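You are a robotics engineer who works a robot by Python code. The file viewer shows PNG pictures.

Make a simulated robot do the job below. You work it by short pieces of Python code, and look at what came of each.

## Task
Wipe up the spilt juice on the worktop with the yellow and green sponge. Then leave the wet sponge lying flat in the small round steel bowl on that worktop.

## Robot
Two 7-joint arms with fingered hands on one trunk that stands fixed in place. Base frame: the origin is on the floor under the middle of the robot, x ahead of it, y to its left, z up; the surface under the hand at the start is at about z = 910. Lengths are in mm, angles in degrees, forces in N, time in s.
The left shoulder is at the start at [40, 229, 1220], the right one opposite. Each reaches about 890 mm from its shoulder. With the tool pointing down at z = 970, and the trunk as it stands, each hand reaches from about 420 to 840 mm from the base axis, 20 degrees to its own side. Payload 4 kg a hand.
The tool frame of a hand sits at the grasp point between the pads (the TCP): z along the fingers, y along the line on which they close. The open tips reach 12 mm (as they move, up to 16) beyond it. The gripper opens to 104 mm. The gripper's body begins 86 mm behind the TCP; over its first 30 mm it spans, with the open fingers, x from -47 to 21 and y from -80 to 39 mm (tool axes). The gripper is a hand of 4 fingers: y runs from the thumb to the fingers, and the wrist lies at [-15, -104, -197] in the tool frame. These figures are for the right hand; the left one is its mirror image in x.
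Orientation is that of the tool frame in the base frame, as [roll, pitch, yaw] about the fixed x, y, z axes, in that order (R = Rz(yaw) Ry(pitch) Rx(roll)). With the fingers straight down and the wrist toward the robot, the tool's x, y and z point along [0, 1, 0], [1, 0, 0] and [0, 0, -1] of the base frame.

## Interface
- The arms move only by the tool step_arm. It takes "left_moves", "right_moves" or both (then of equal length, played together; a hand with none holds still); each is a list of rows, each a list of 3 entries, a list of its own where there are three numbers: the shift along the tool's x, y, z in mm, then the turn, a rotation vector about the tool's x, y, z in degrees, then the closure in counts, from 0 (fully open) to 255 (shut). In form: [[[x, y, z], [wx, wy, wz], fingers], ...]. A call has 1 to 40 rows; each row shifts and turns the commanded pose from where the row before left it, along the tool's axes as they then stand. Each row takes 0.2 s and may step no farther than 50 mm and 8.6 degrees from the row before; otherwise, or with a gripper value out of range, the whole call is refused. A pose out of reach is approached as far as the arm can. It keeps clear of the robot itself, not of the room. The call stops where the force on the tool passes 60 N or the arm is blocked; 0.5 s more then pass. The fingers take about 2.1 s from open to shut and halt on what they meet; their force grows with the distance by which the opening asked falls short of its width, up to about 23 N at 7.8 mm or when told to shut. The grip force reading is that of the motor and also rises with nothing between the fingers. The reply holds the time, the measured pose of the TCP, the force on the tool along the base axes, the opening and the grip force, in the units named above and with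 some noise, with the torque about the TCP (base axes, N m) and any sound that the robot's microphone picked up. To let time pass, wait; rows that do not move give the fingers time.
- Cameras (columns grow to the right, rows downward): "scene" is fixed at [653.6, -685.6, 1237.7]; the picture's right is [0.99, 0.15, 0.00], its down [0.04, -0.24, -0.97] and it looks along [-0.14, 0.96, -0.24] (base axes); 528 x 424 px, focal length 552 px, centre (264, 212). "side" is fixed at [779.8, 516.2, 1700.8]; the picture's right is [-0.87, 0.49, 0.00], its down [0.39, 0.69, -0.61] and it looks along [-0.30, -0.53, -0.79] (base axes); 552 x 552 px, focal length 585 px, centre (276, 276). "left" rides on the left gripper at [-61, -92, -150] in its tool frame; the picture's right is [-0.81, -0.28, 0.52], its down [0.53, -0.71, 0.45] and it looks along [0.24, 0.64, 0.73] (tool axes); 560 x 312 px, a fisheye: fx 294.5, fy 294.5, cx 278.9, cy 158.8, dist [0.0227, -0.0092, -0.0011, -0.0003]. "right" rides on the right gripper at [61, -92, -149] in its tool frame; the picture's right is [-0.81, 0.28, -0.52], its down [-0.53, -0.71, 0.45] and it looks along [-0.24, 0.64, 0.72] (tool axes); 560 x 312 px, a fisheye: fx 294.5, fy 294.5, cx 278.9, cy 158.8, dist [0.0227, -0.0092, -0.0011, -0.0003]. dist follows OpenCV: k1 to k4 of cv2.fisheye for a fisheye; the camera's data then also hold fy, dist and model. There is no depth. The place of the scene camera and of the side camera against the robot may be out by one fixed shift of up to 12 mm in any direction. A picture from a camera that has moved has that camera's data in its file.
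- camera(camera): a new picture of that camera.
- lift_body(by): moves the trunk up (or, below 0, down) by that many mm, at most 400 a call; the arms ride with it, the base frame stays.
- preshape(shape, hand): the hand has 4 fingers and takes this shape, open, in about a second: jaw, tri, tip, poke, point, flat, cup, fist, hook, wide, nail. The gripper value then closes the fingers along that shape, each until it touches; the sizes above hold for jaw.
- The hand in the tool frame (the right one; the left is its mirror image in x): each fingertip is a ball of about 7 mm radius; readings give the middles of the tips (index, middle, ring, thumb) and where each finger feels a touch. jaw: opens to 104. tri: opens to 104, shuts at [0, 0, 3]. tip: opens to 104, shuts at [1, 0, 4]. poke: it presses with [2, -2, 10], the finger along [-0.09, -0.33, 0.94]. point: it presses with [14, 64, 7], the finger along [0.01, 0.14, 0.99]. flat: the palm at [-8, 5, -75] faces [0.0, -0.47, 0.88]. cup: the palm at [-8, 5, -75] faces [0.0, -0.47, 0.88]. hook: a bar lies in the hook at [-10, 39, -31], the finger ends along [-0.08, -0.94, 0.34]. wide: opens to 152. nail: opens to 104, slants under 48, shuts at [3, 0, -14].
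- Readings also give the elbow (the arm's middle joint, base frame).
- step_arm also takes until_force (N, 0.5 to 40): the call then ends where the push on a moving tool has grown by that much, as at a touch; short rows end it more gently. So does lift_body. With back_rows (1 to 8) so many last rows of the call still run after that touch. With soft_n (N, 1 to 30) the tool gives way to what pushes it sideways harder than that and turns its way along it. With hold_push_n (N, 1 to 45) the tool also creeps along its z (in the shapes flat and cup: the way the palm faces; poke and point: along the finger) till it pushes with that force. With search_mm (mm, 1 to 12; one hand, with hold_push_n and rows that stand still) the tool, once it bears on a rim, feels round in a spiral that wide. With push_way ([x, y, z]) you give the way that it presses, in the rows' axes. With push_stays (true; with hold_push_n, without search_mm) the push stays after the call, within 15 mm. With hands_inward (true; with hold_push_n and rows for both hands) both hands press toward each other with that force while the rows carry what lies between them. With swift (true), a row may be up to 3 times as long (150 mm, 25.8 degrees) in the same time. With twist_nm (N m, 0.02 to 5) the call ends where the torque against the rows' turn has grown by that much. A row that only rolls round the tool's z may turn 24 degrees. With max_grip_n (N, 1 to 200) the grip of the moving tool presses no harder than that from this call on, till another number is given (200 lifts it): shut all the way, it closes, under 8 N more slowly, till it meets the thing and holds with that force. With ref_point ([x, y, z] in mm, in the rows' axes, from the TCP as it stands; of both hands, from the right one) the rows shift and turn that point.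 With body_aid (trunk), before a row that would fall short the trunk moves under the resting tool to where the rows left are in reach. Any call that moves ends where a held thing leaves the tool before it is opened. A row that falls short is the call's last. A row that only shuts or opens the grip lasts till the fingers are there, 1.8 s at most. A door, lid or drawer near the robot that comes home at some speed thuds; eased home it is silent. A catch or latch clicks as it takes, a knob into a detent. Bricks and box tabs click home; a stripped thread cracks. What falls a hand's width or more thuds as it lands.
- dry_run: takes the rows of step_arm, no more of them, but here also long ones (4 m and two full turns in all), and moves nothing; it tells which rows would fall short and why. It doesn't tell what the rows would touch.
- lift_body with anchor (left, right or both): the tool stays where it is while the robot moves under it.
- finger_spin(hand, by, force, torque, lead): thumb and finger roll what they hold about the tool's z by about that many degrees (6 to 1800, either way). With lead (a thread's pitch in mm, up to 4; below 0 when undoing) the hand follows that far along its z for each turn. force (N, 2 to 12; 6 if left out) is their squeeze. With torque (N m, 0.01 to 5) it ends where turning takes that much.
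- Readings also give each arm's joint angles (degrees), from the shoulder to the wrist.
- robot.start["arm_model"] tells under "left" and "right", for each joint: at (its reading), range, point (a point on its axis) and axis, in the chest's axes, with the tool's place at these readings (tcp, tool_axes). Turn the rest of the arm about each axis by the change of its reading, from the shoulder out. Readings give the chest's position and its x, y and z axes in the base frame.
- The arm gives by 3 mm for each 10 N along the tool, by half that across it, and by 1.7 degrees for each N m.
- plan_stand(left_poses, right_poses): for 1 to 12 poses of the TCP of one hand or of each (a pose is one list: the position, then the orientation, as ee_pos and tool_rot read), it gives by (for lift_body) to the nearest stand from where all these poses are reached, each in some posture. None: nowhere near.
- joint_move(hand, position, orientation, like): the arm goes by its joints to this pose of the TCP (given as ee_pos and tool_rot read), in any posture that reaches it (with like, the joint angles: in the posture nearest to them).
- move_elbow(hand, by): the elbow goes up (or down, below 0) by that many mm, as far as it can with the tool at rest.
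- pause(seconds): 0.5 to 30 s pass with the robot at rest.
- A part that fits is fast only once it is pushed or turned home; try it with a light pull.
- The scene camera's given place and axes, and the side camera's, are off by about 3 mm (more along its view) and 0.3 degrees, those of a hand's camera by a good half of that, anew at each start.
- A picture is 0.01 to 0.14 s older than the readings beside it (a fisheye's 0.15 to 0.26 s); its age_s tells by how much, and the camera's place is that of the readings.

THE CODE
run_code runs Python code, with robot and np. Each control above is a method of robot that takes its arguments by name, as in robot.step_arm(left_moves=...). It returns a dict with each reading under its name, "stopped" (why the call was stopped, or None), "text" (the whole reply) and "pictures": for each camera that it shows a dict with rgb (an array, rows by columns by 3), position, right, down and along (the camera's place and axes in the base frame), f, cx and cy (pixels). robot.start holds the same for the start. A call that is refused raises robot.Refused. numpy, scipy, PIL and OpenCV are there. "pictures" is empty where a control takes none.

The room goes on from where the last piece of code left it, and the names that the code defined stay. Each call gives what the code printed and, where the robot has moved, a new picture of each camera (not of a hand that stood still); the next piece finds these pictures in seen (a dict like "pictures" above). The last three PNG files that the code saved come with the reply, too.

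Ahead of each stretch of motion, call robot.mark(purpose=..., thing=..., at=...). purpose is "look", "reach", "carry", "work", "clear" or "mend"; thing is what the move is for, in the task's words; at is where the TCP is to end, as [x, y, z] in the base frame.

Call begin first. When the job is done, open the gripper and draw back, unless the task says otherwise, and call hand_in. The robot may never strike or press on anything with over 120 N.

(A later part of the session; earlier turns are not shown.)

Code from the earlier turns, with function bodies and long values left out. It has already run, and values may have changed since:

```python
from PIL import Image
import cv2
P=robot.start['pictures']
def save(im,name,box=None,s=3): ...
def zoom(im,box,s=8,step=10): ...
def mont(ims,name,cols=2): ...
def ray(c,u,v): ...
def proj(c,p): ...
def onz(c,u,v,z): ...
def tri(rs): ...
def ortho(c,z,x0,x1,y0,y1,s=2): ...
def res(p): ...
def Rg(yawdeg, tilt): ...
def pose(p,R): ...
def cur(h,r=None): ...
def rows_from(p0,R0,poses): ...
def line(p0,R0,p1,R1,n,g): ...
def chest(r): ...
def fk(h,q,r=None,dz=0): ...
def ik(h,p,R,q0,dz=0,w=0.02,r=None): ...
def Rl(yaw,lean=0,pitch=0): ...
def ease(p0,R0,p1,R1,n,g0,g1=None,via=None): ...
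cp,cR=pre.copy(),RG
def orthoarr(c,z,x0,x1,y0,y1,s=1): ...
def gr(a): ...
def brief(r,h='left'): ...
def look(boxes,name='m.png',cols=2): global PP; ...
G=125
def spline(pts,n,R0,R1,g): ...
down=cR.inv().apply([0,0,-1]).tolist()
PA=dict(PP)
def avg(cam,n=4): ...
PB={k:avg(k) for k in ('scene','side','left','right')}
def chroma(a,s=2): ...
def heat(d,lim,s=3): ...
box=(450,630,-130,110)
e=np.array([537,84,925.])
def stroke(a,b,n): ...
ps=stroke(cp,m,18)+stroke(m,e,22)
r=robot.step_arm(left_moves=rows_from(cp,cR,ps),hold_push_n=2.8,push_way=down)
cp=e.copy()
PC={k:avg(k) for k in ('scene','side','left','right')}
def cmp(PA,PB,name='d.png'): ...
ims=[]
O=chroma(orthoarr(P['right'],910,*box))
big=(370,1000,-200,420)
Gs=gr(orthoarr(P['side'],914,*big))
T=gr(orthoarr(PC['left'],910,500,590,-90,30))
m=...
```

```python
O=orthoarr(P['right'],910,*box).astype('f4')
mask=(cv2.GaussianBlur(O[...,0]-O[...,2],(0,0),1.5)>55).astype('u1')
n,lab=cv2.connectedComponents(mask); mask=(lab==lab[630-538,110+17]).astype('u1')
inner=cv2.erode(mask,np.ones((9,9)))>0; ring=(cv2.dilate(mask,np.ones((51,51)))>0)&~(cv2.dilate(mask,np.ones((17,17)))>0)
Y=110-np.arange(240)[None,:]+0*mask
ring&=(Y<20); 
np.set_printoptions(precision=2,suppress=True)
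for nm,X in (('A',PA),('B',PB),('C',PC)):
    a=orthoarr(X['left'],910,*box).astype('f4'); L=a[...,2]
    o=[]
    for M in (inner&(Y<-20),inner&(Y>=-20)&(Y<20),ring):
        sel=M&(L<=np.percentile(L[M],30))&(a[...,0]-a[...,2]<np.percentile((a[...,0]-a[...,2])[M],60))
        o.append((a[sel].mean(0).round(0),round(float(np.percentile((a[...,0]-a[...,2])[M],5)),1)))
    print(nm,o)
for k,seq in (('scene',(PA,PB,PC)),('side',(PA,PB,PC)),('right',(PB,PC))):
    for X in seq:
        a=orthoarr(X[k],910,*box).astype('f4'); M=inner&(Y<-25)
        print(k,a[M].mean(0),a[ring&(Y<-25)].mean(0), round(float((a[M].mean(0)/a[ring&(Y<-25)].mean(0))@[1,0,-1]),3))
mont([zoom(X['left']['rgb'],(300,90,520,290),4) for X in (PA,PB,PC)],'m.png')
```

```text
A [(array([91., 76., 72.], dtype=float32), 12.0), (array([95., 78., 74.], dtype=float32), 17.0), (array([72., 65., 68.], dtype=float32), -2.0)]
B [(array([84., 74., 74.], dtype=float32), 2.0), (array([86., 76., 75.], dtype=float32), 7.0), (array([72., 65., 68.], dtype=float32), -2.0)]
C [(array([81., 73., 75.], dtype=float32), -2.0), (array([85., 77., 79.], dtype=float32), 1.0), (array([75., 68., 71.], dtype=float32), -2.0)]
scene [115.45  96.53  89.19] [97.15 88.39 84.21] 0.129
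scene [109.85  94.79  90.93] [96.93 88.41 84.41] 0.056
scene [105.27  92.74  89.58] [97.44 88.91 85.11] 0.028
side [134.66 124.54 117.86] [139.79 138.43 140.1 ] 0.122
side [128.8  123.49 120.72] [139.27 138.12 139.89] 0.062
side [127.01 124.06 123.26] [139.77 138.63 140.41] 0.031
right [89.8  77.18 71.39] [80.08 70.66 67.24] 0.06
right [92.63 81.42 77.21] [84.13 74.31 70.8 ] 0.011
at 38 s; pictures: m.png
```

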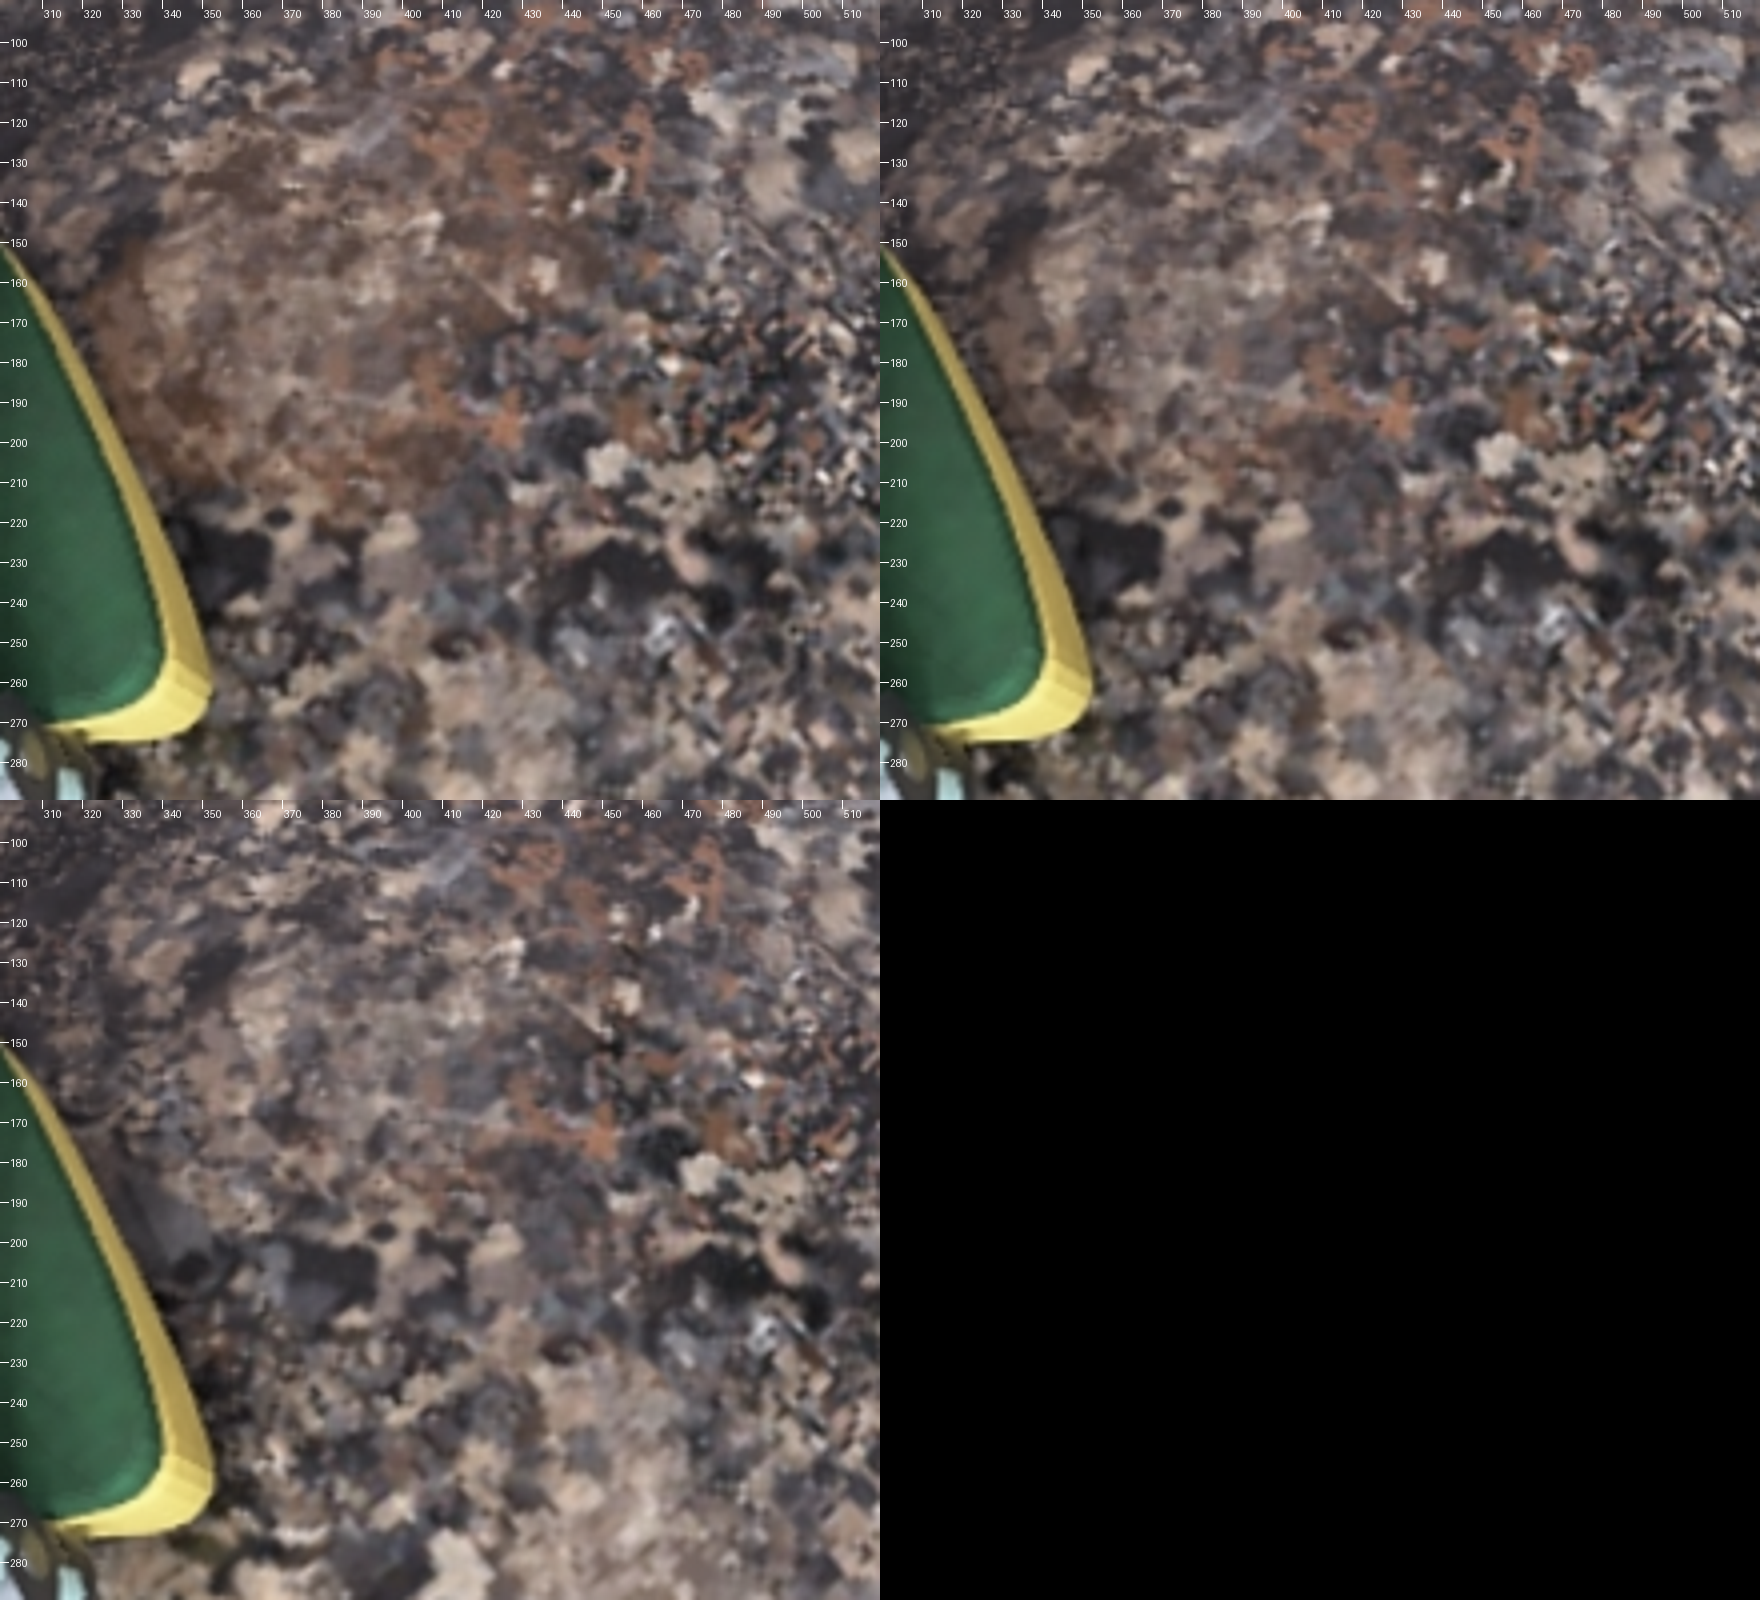

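```python
ims=[]
bx=(470,610,-100,60)
for X in (PA,PB,PC):
    a=orthoarr(X['left'],910,*bx,s=2).astype('f4'); a=cv2.GaussianBlur(a,(0,0),1.2)
    d=a[...,0]-a[...,2]
    from scipy.ndimage import percentile_filter
    lo=percentile_filter(d,4,size=25)
    ims.append(heat(lo-np.median(lo[:30])-8,14,2))
mont(ims,'d.png',3)
```

```text
at 38 s; pictures: d.png
```

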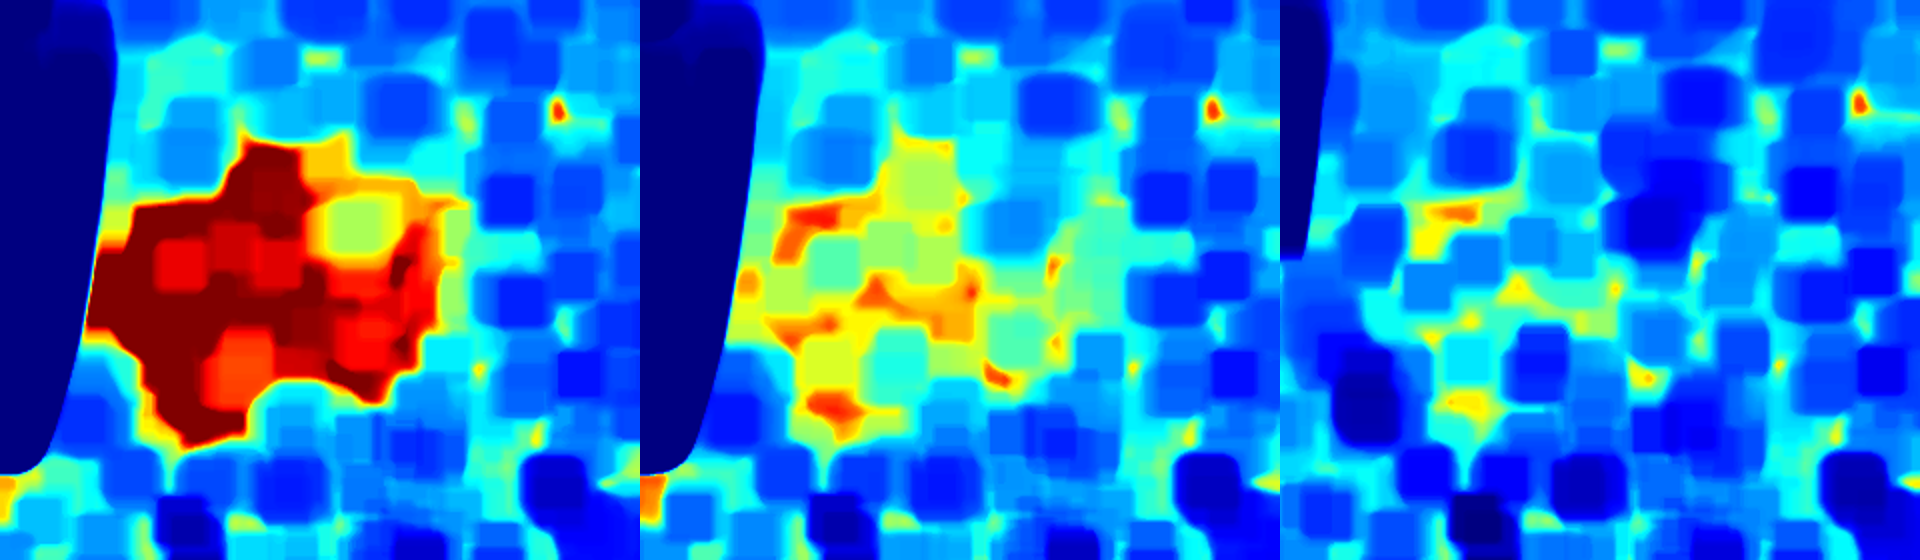

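```python
np.set_printoptions(precision=1,suppress=True)
cp=np.array([535.5,85,924.])
ab=np.array([596,287,985.])
ps=spline([cp,cp+[0,0,70],[548,125,1035],[585,235,1040],ab+[0,-2,40],ab],15,cR,cR,G)
for p,_,_ in ps: print(p,end=' ')
rows=rows_from(cp,cR,ps); print(robot.dry_run(left_moves=rows+rows_from(ab,cR,[(ab-[0,0,49],cR,G)]))['text'])
```

```text
[535.5  85.1 932.2] [535.7  85.7 945.8] [536.4  87.8 963.8] [538.1  93.2 985. ] [ 541.9  105.  1006.4] [ 548.5  125.6 1022.2] [ 556.8  151.  1031.1] [ 565.6  177.8 1035.5] [ 574.2  204.6 1036.7] [ 581.9  230.4 1035.3] [ 588.4  254.  1031.1] [ 593.   272.7 1021.1] [ 595.3  282.8 1006.3] [595.9 286.2 993.2] [596. 287. 985.] every row is in reach
left fingertips at the last pose, as now bent (base frame): [[642.0, 273.0, 934.0], [642.0, 290.0, 932.0], [642.0, 308.0, 934.0], [548.0, 294.0, 930.0]]
at 38 s; pictures: scene, side
```

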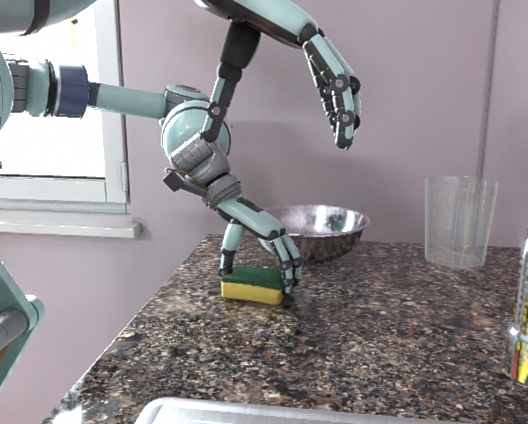

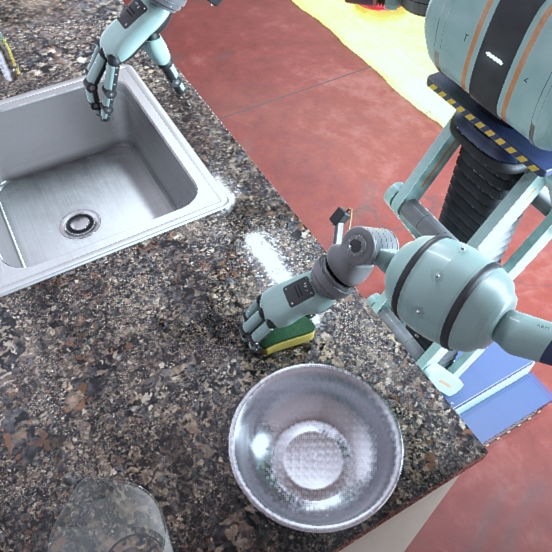

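```python
robot.mark(purpose='carry',thing='wet sponge',at=[596,287,938])
r=robot.step_arm(left_moves=rows); brief(r); cp=ab.copy()
PD={k:avg(k,3) for k in ('scene','side','left','right')}
ims=[]
bx=(450,630,-130,150)
for k in('scene','side'):
    O=chroma(orthoarr(P[k],910,*bx));B=chroma(orthoarr(PD[k],910,*bx)); ims+=[heat(B-O-np.median(B-O),.1,2),ortho(PD[k],910,*bx,2)]
mont(ims,'d.png',2)
mont([ortho(PD['left'],981,470,720,165,415,2.4),ortho(PD['side'],985,470,720,165,415,2.4)],'o.png')
```

```text
t 41.9 stopped None
  left_ee_pos [597.3, 288.0, 985.5]
  left_tool_rot [177.2, 6.9, 80.0]
  left_contact_force [0.1, -0.4, -0.7]
  left_wrist_torque [-0.01, 0.01, -0.06]
  left_grip_width 77.9
  left_grasp_force 1.0
  left_shape wide
  left_fingertips [[-6.6, 46.2, 4.3], [10.7, 44.7, 3.7], [28.0, 40.5, -0.1], [-1.3, -48.6, 2.1]]
  left_joint angles [84.0, 64.3, -89.9, 104.6, -113.6, 48.3, -138.9]
  left_elbow [217.9, 523.9, 1208.4]
  left joints allow a turn about the tool's z of [10.0, -330.0]
  | left joints allow a turn about the tool's z of: [10.0, -330.0]
at 42 s; pictures: scene, left, side, d.png, o.png
```

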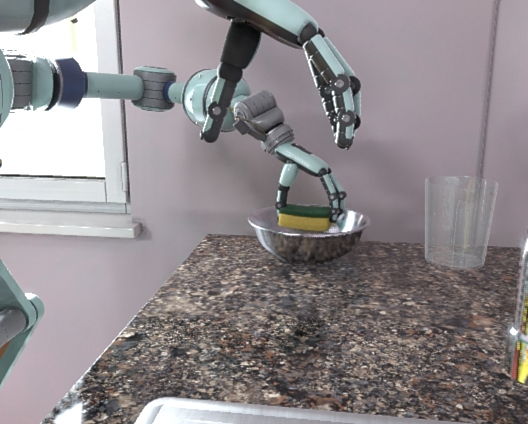

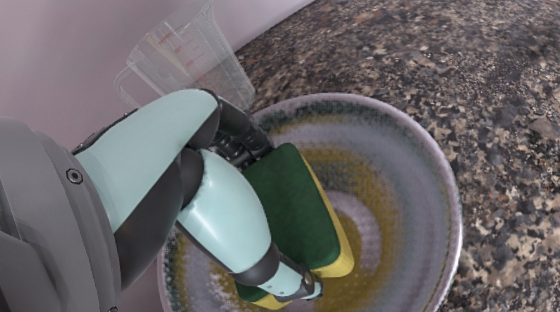

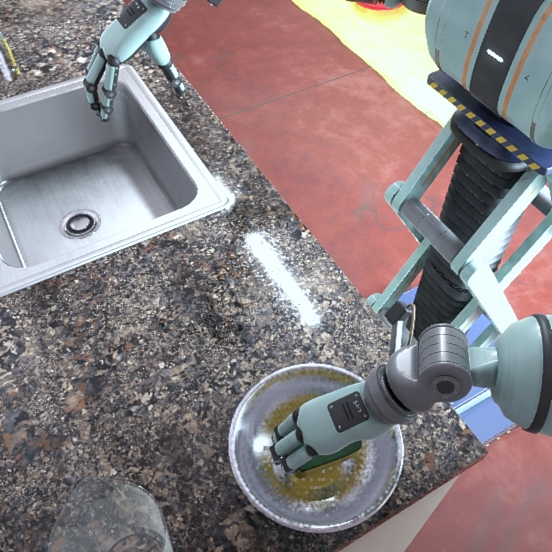

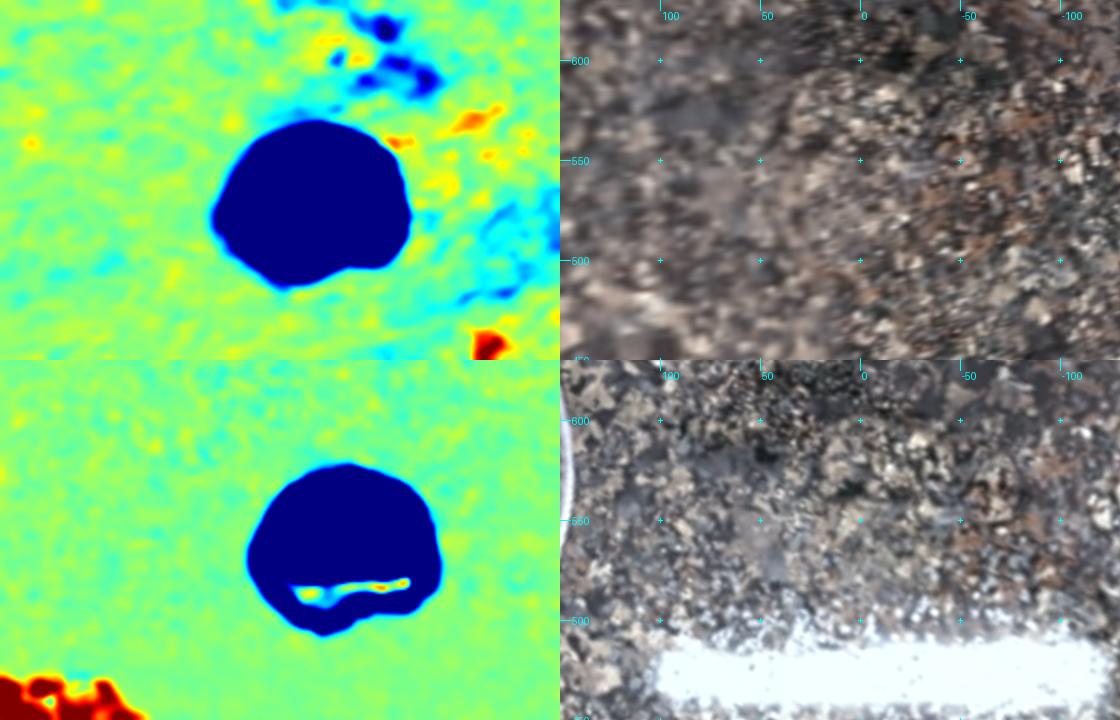

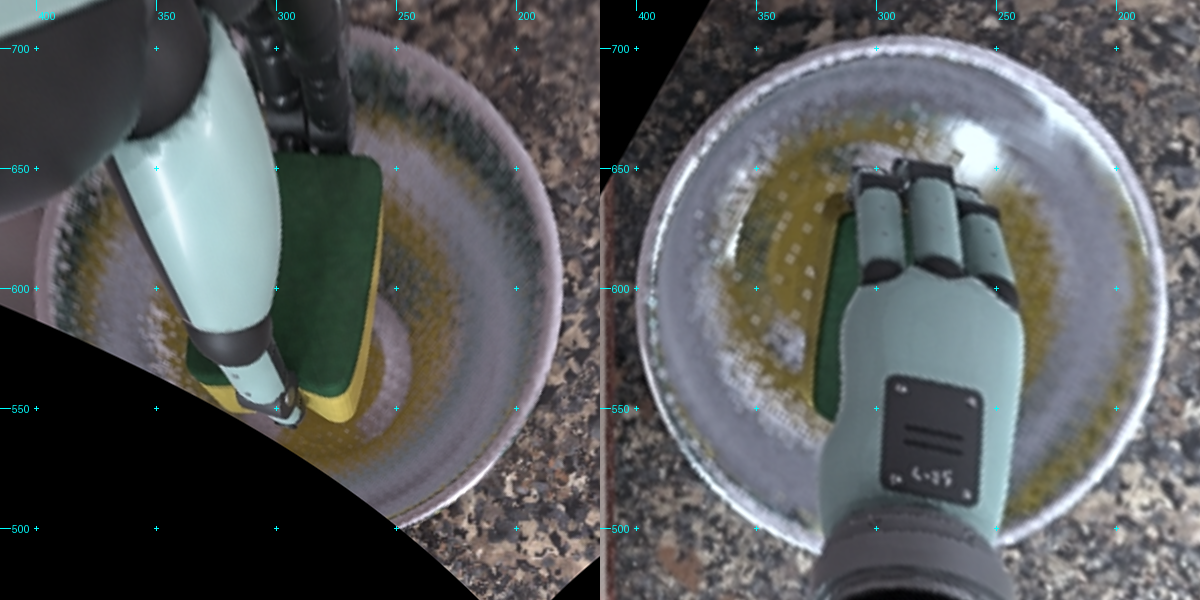

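```python
a=cp+[1.5,-1,-33]
r=robot.step_arm(left_moves=rows_from(cp,cR,line(cp,cR,a,cR,3,G))); print(r['left_ee_pos'],r['left_contact_force'],r['stopped']); cp=a
b=cp+[0,0,-20]
r=robot.step_arm(left_moves=rows_from(cp,cR,line(cp,cR,b,cR,6,G)),until_force=1.5); brief(r)
look(dict(scene=(240,170,380,280,5),left=(140,90,480,312,2),side=(220,355,410,540,4)))
```

```text
[598.6, 286.0, 952.3] [0.7, -0.7, -0.2] None
t 45.3 stopped None
  left_ee_pos [597.8, 286.9, 931.6]
  left_tool_rot [177.0, 6.9, 80.0]
  left_contact_force [0.9, 1.1, 0.6]
  left_wrist_torque [-0.03, 0.01, -0.03]
  left_grip_width 77.9
  left_grasp_force 0.7
  left_shape wide
  left_fingertips [[-5.8, 47.0, 4.1], [10.7, 44.7, 3.7], [28.0, 40.5, -0.1], [0.4, -48.6, 2.6]]
  left_joint angles [78.3, 62.7, -91.2, 102.3, -119.5, 42.9, -136.1]
  left_elbow [220.9, 523.2, 1189.9]
  left joints allow a turn about the tool's z of [10.0, -180.0]
  | left joints allow a turn about the tool's z of: [10.0, -180.0]
at 45 s; pictures: scene, left, side, m.png
```

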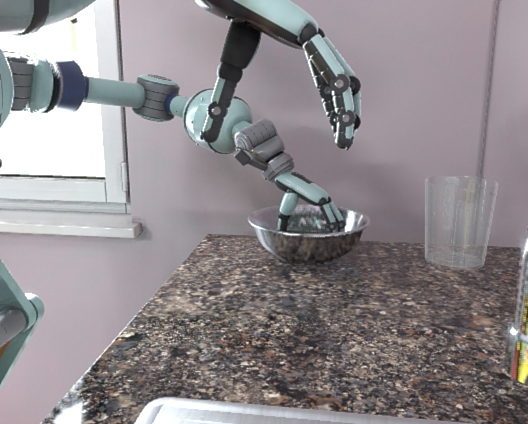

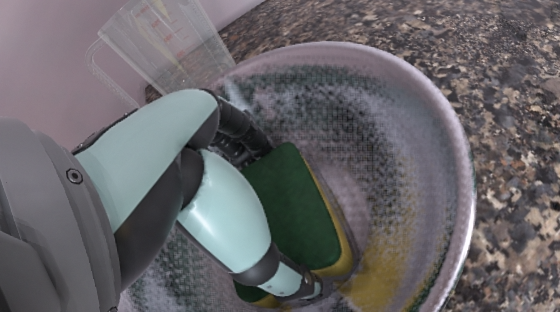

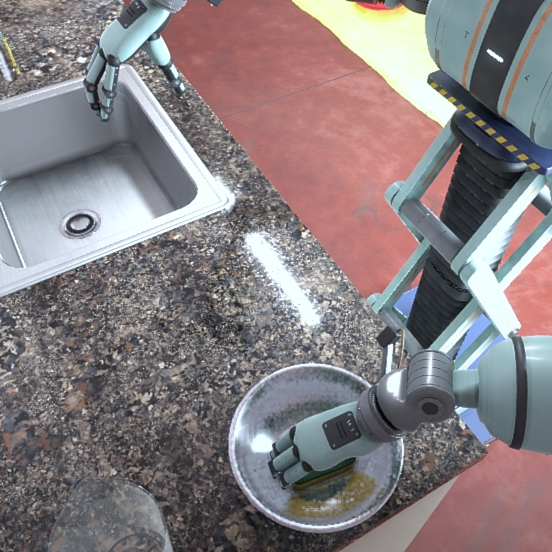

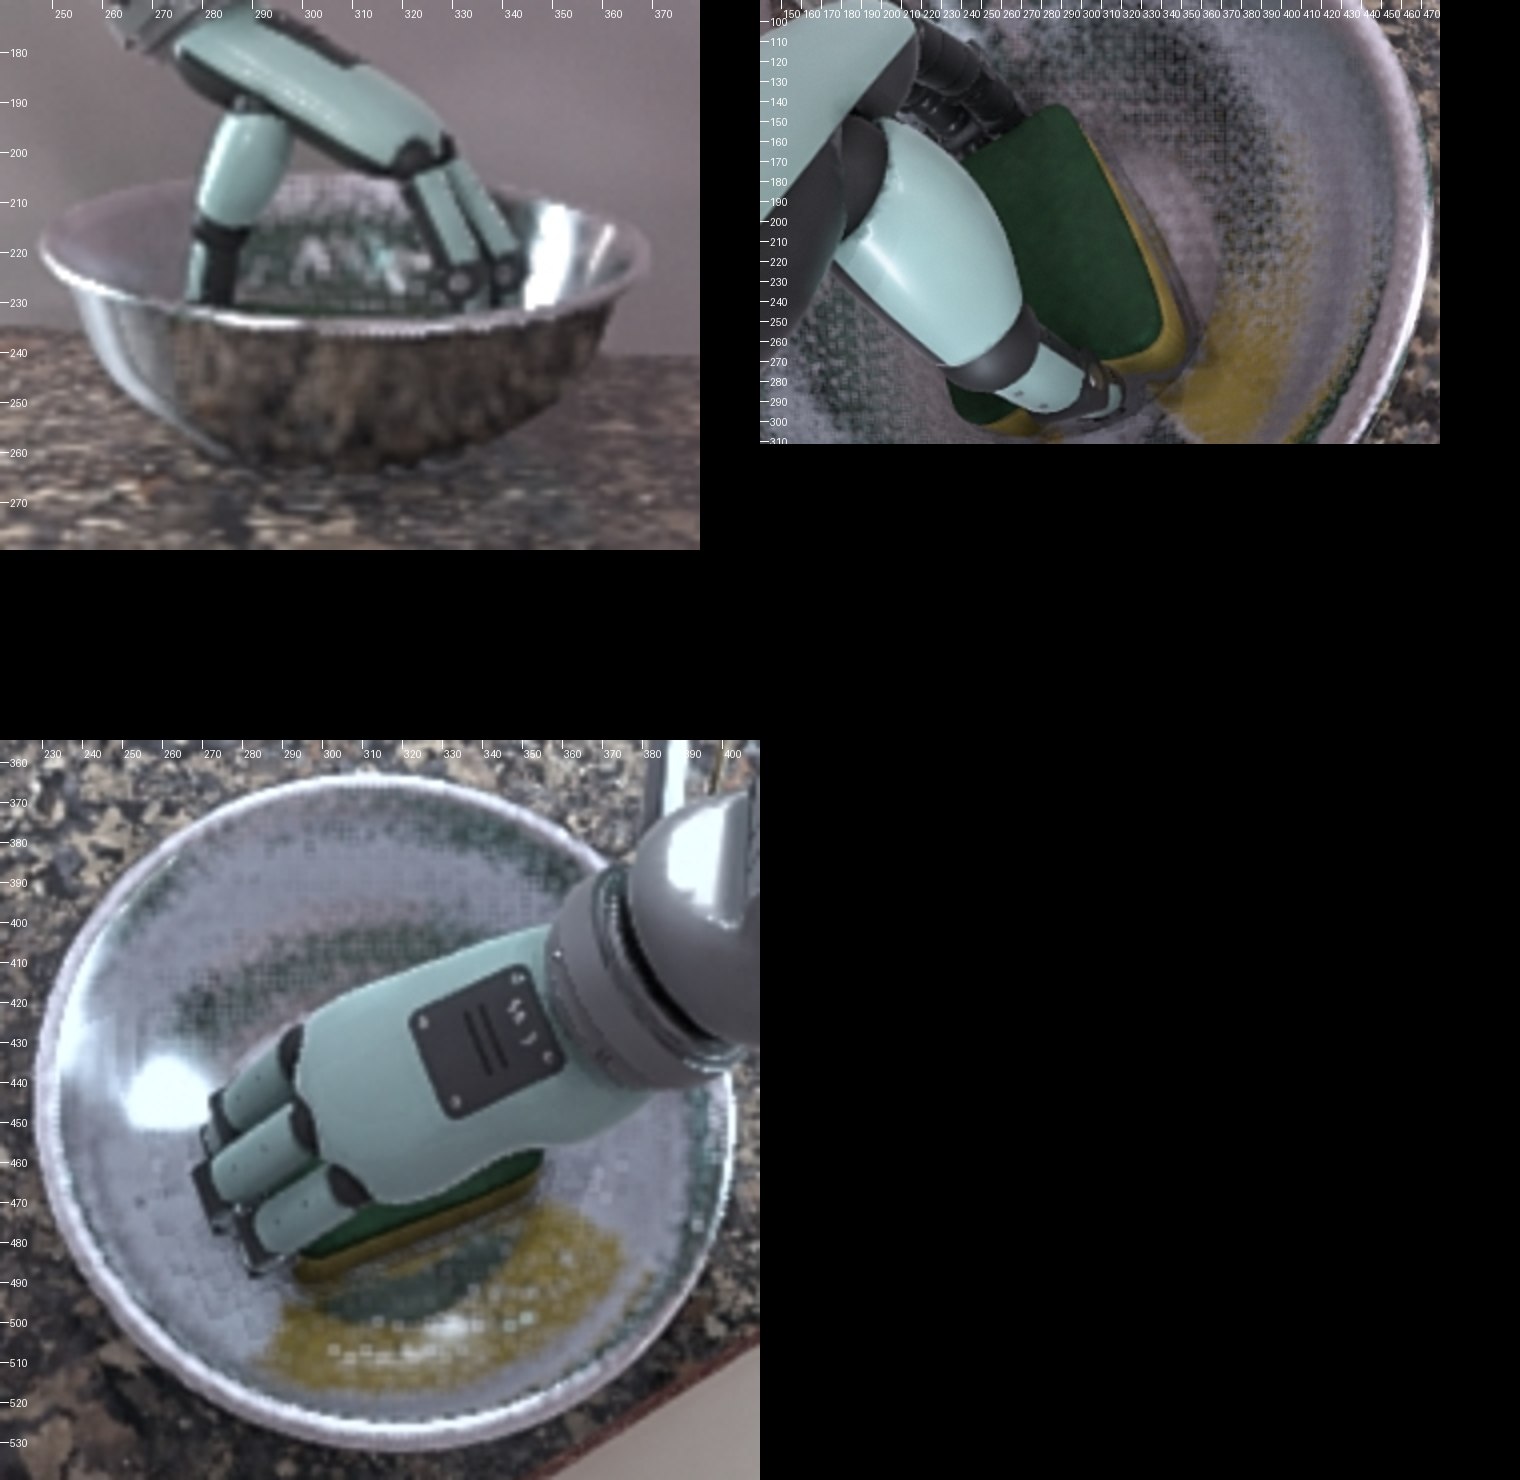

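```python
cp=b.copy()
out=np.array([540,270,1100.])
robot.mark(purpose='clear',thing='wet sponge',at=out.tolist())
ps=[(cp,cR,105),(cp+[0,0,1],cR,86),(cp+[0,0,3],cR,86),(cp+[0,0,6],cR,86),(cp+[0,0,14],cR,86),(cp+[0,0,28],cR,84),(cp+[0,0,48],cR,80)]
r=robot.step_arm(left_moves=rows_from(cp,cR,ps)); brief(r); cp=ps[-1][0]
if r['stopped'] is None and r['left_grip_width']>95:
    ps=spline([cp,cp+[0,0,60],out+[20,5,-20],out],7,cR,cR,0)
    ps=[(p,R,gv) for (p,R,_),gv in zip(ps,(80,70,50,30,10,0,0))]
    r=robot.step_arm(left_moves=rows_from(cp,cR,ps)); brief(r); cp=out
look(dict(scene=(240,170,380,280,5),left=(140,40,480,312,2),side=(220,355,410,540,4)))
```

```text
t 47.6 stopped None
  left_ee_pos [597.9, 286.4, 978.9]
  left_tool_rot [177.2, 7.0, 80.1]
  left_contact_force [-0.4, 0.0, -0.5]
  left_wrist_torque [0.01, 0.03, -0.01]
  left_grip_width 101.0
  left_grasp_force 0.1
  left_shape wide
  left_fingertips [[-6.7, 57.9, 2.9], [10.9, 58.8, 3.8], [27.8, 59.9, 0.2], [0.3, -59.0, 2.2]]
  left_joint angles [82.5, 63.9, -89.0, 104.4, -114.5, 48.1, -138.6]
  left_elbow [216.0, 525.4, 1199.4]
  left joints allow a turn about the tool's z of [10.0, -330.0]
  | left joints allow a turn about the tool's z of: [10.0, -330.0]
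t 49.4 stopped None
  left_ee_pos [540.1, 269.2, 1097.9]
  left_tool_rot [177.0, 6.9, 80.0]
  left_contact_force [0.5, 0.1, -0.4]
  left_wrist_torque [0.01, -0.02, 0.02]
  left_grip_width 149.4
  left_grasp_force 0.1
  left_shape wide
  left_fingertips [[-5.7, 81.8, -14.0], [10.2, 83.3, -13.2], [28.7, 82.2, -14.9], [-0.7, -82.5, -14.4]]
  left_joint angles [95.7, 69.5, -84.3, 117.5, -105.2, 63.6, -135.3]
  left_elbow [187.1, 542.7, 1242.6]
  left joints allow a turn about the tool's z of [20.0, -330.0]
  | left joints allow a turn about the tool's z of: [20.0, -330.0]
at 49 s; pictures: scene, left, side, m.png
```

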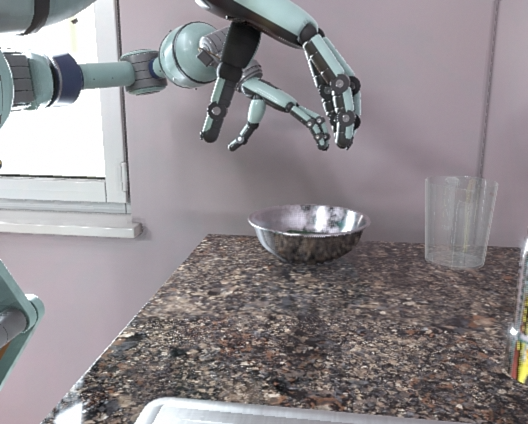

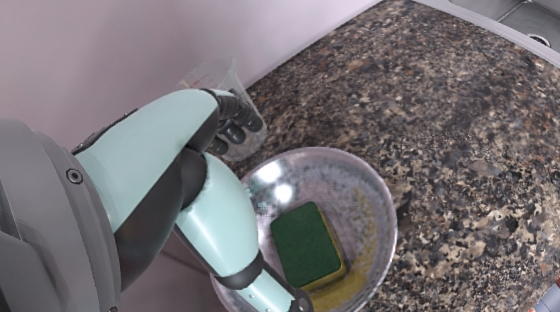

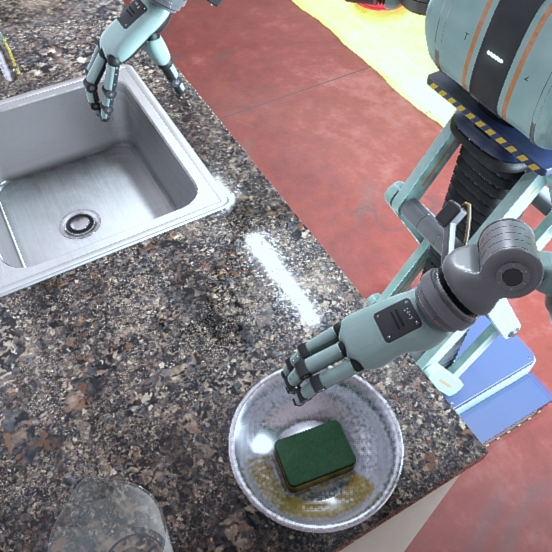

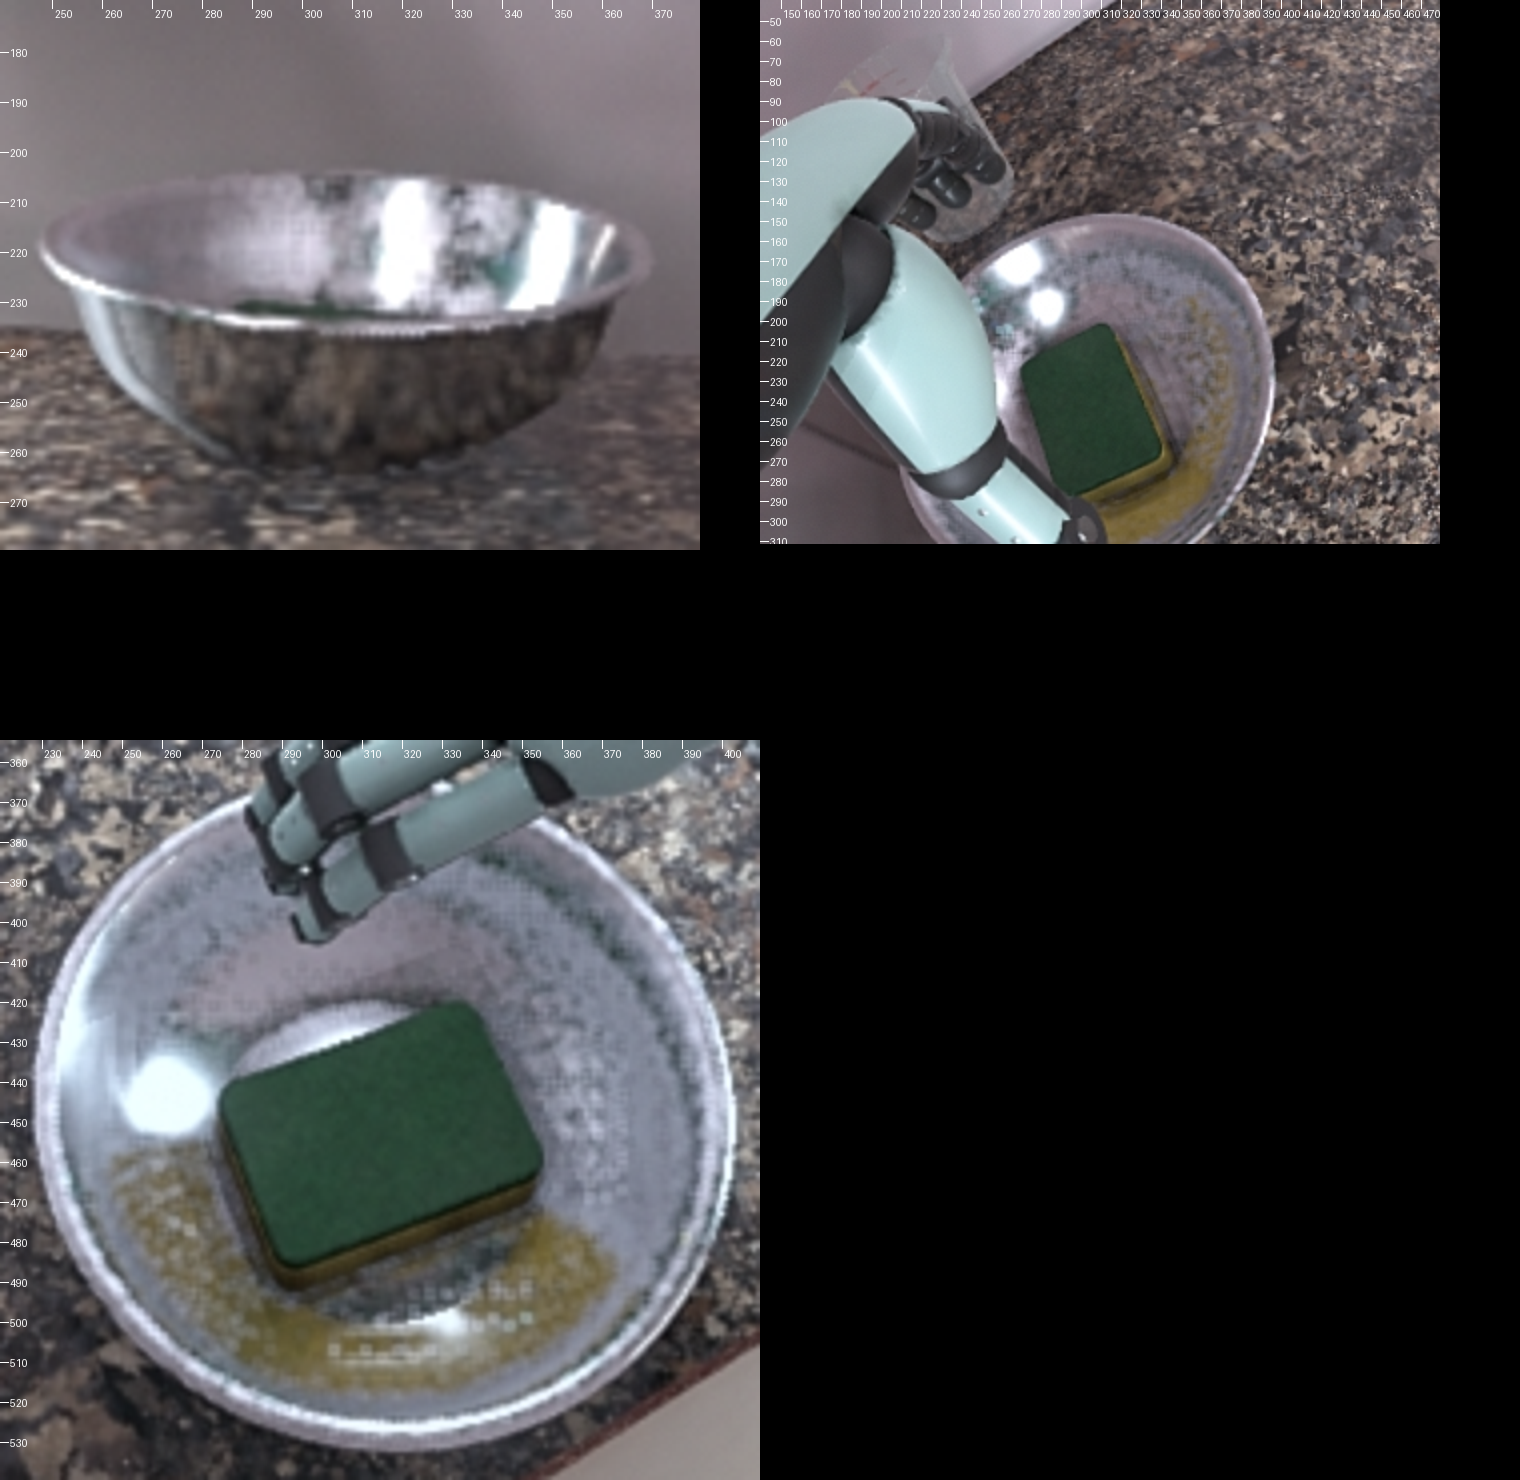

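```python
PE={k:avg(k,3) for k in ('scene','side','left','right')}
C2={'f-':((272.5,441),(312.5,198.5)),'n-':((336,417),(342.5,267)),'n+':((357,463),(290,290)),'f+':((291,488.5),(267.5,219))}
for n,(s_,l_) in C2.items(): print(n,tri([ray(PE['side'],*s_),ray(PE['left'],*l_)]))
bx=(390,850,-200,200)
O=chroma(orthoarr(P['side'],910,*bx));B=chroma(orthoarr(PE['side'],910,*bx))
mont([heat(B-O-np.median(B-O),.15,2),ortho(PE['side'],910,*bx,2)],'d.png')
ortho(PE['right'],910,450,630,-130,110,4).save('o.png')
```

```text
f- (array([636.3, 252.8, 953. ]), [0.3, 0.3])
n- (array([543.7, 266.3, 952.2]), [1.2, 1.2])
n+ (array([554.6, 330.4, 948.5]), [0.8, 0.8])
f+ (array([647.6, 316. , 953.5]), [2.6, 2.6])
at 49 s; pictures: d.png, o.png
```

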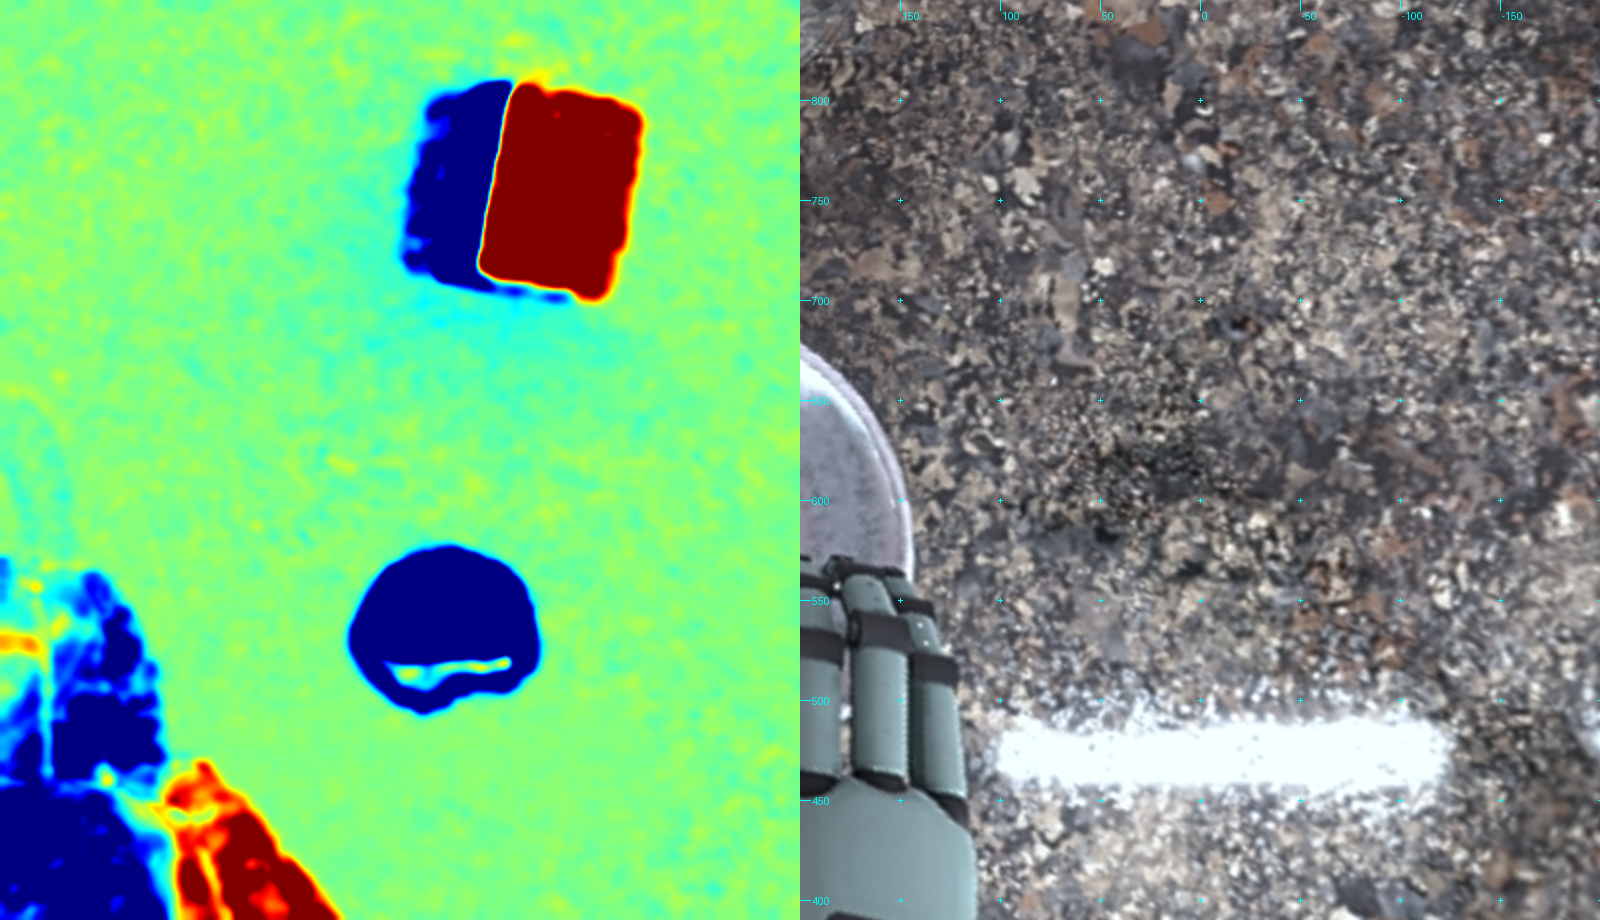

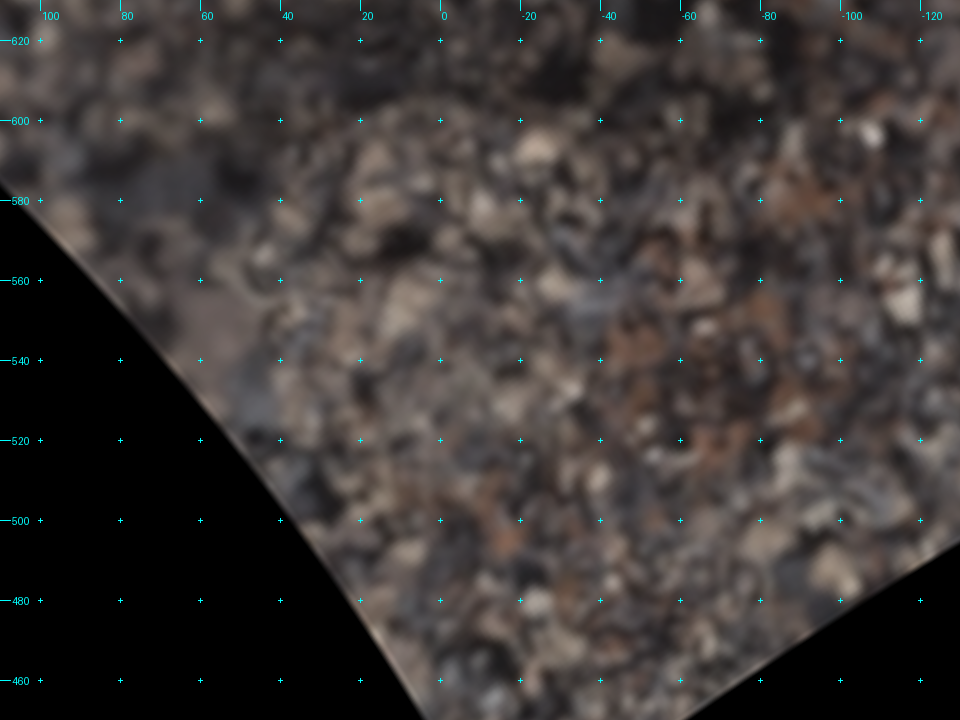

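Request:
hand_in()

```text
Handed in.
```

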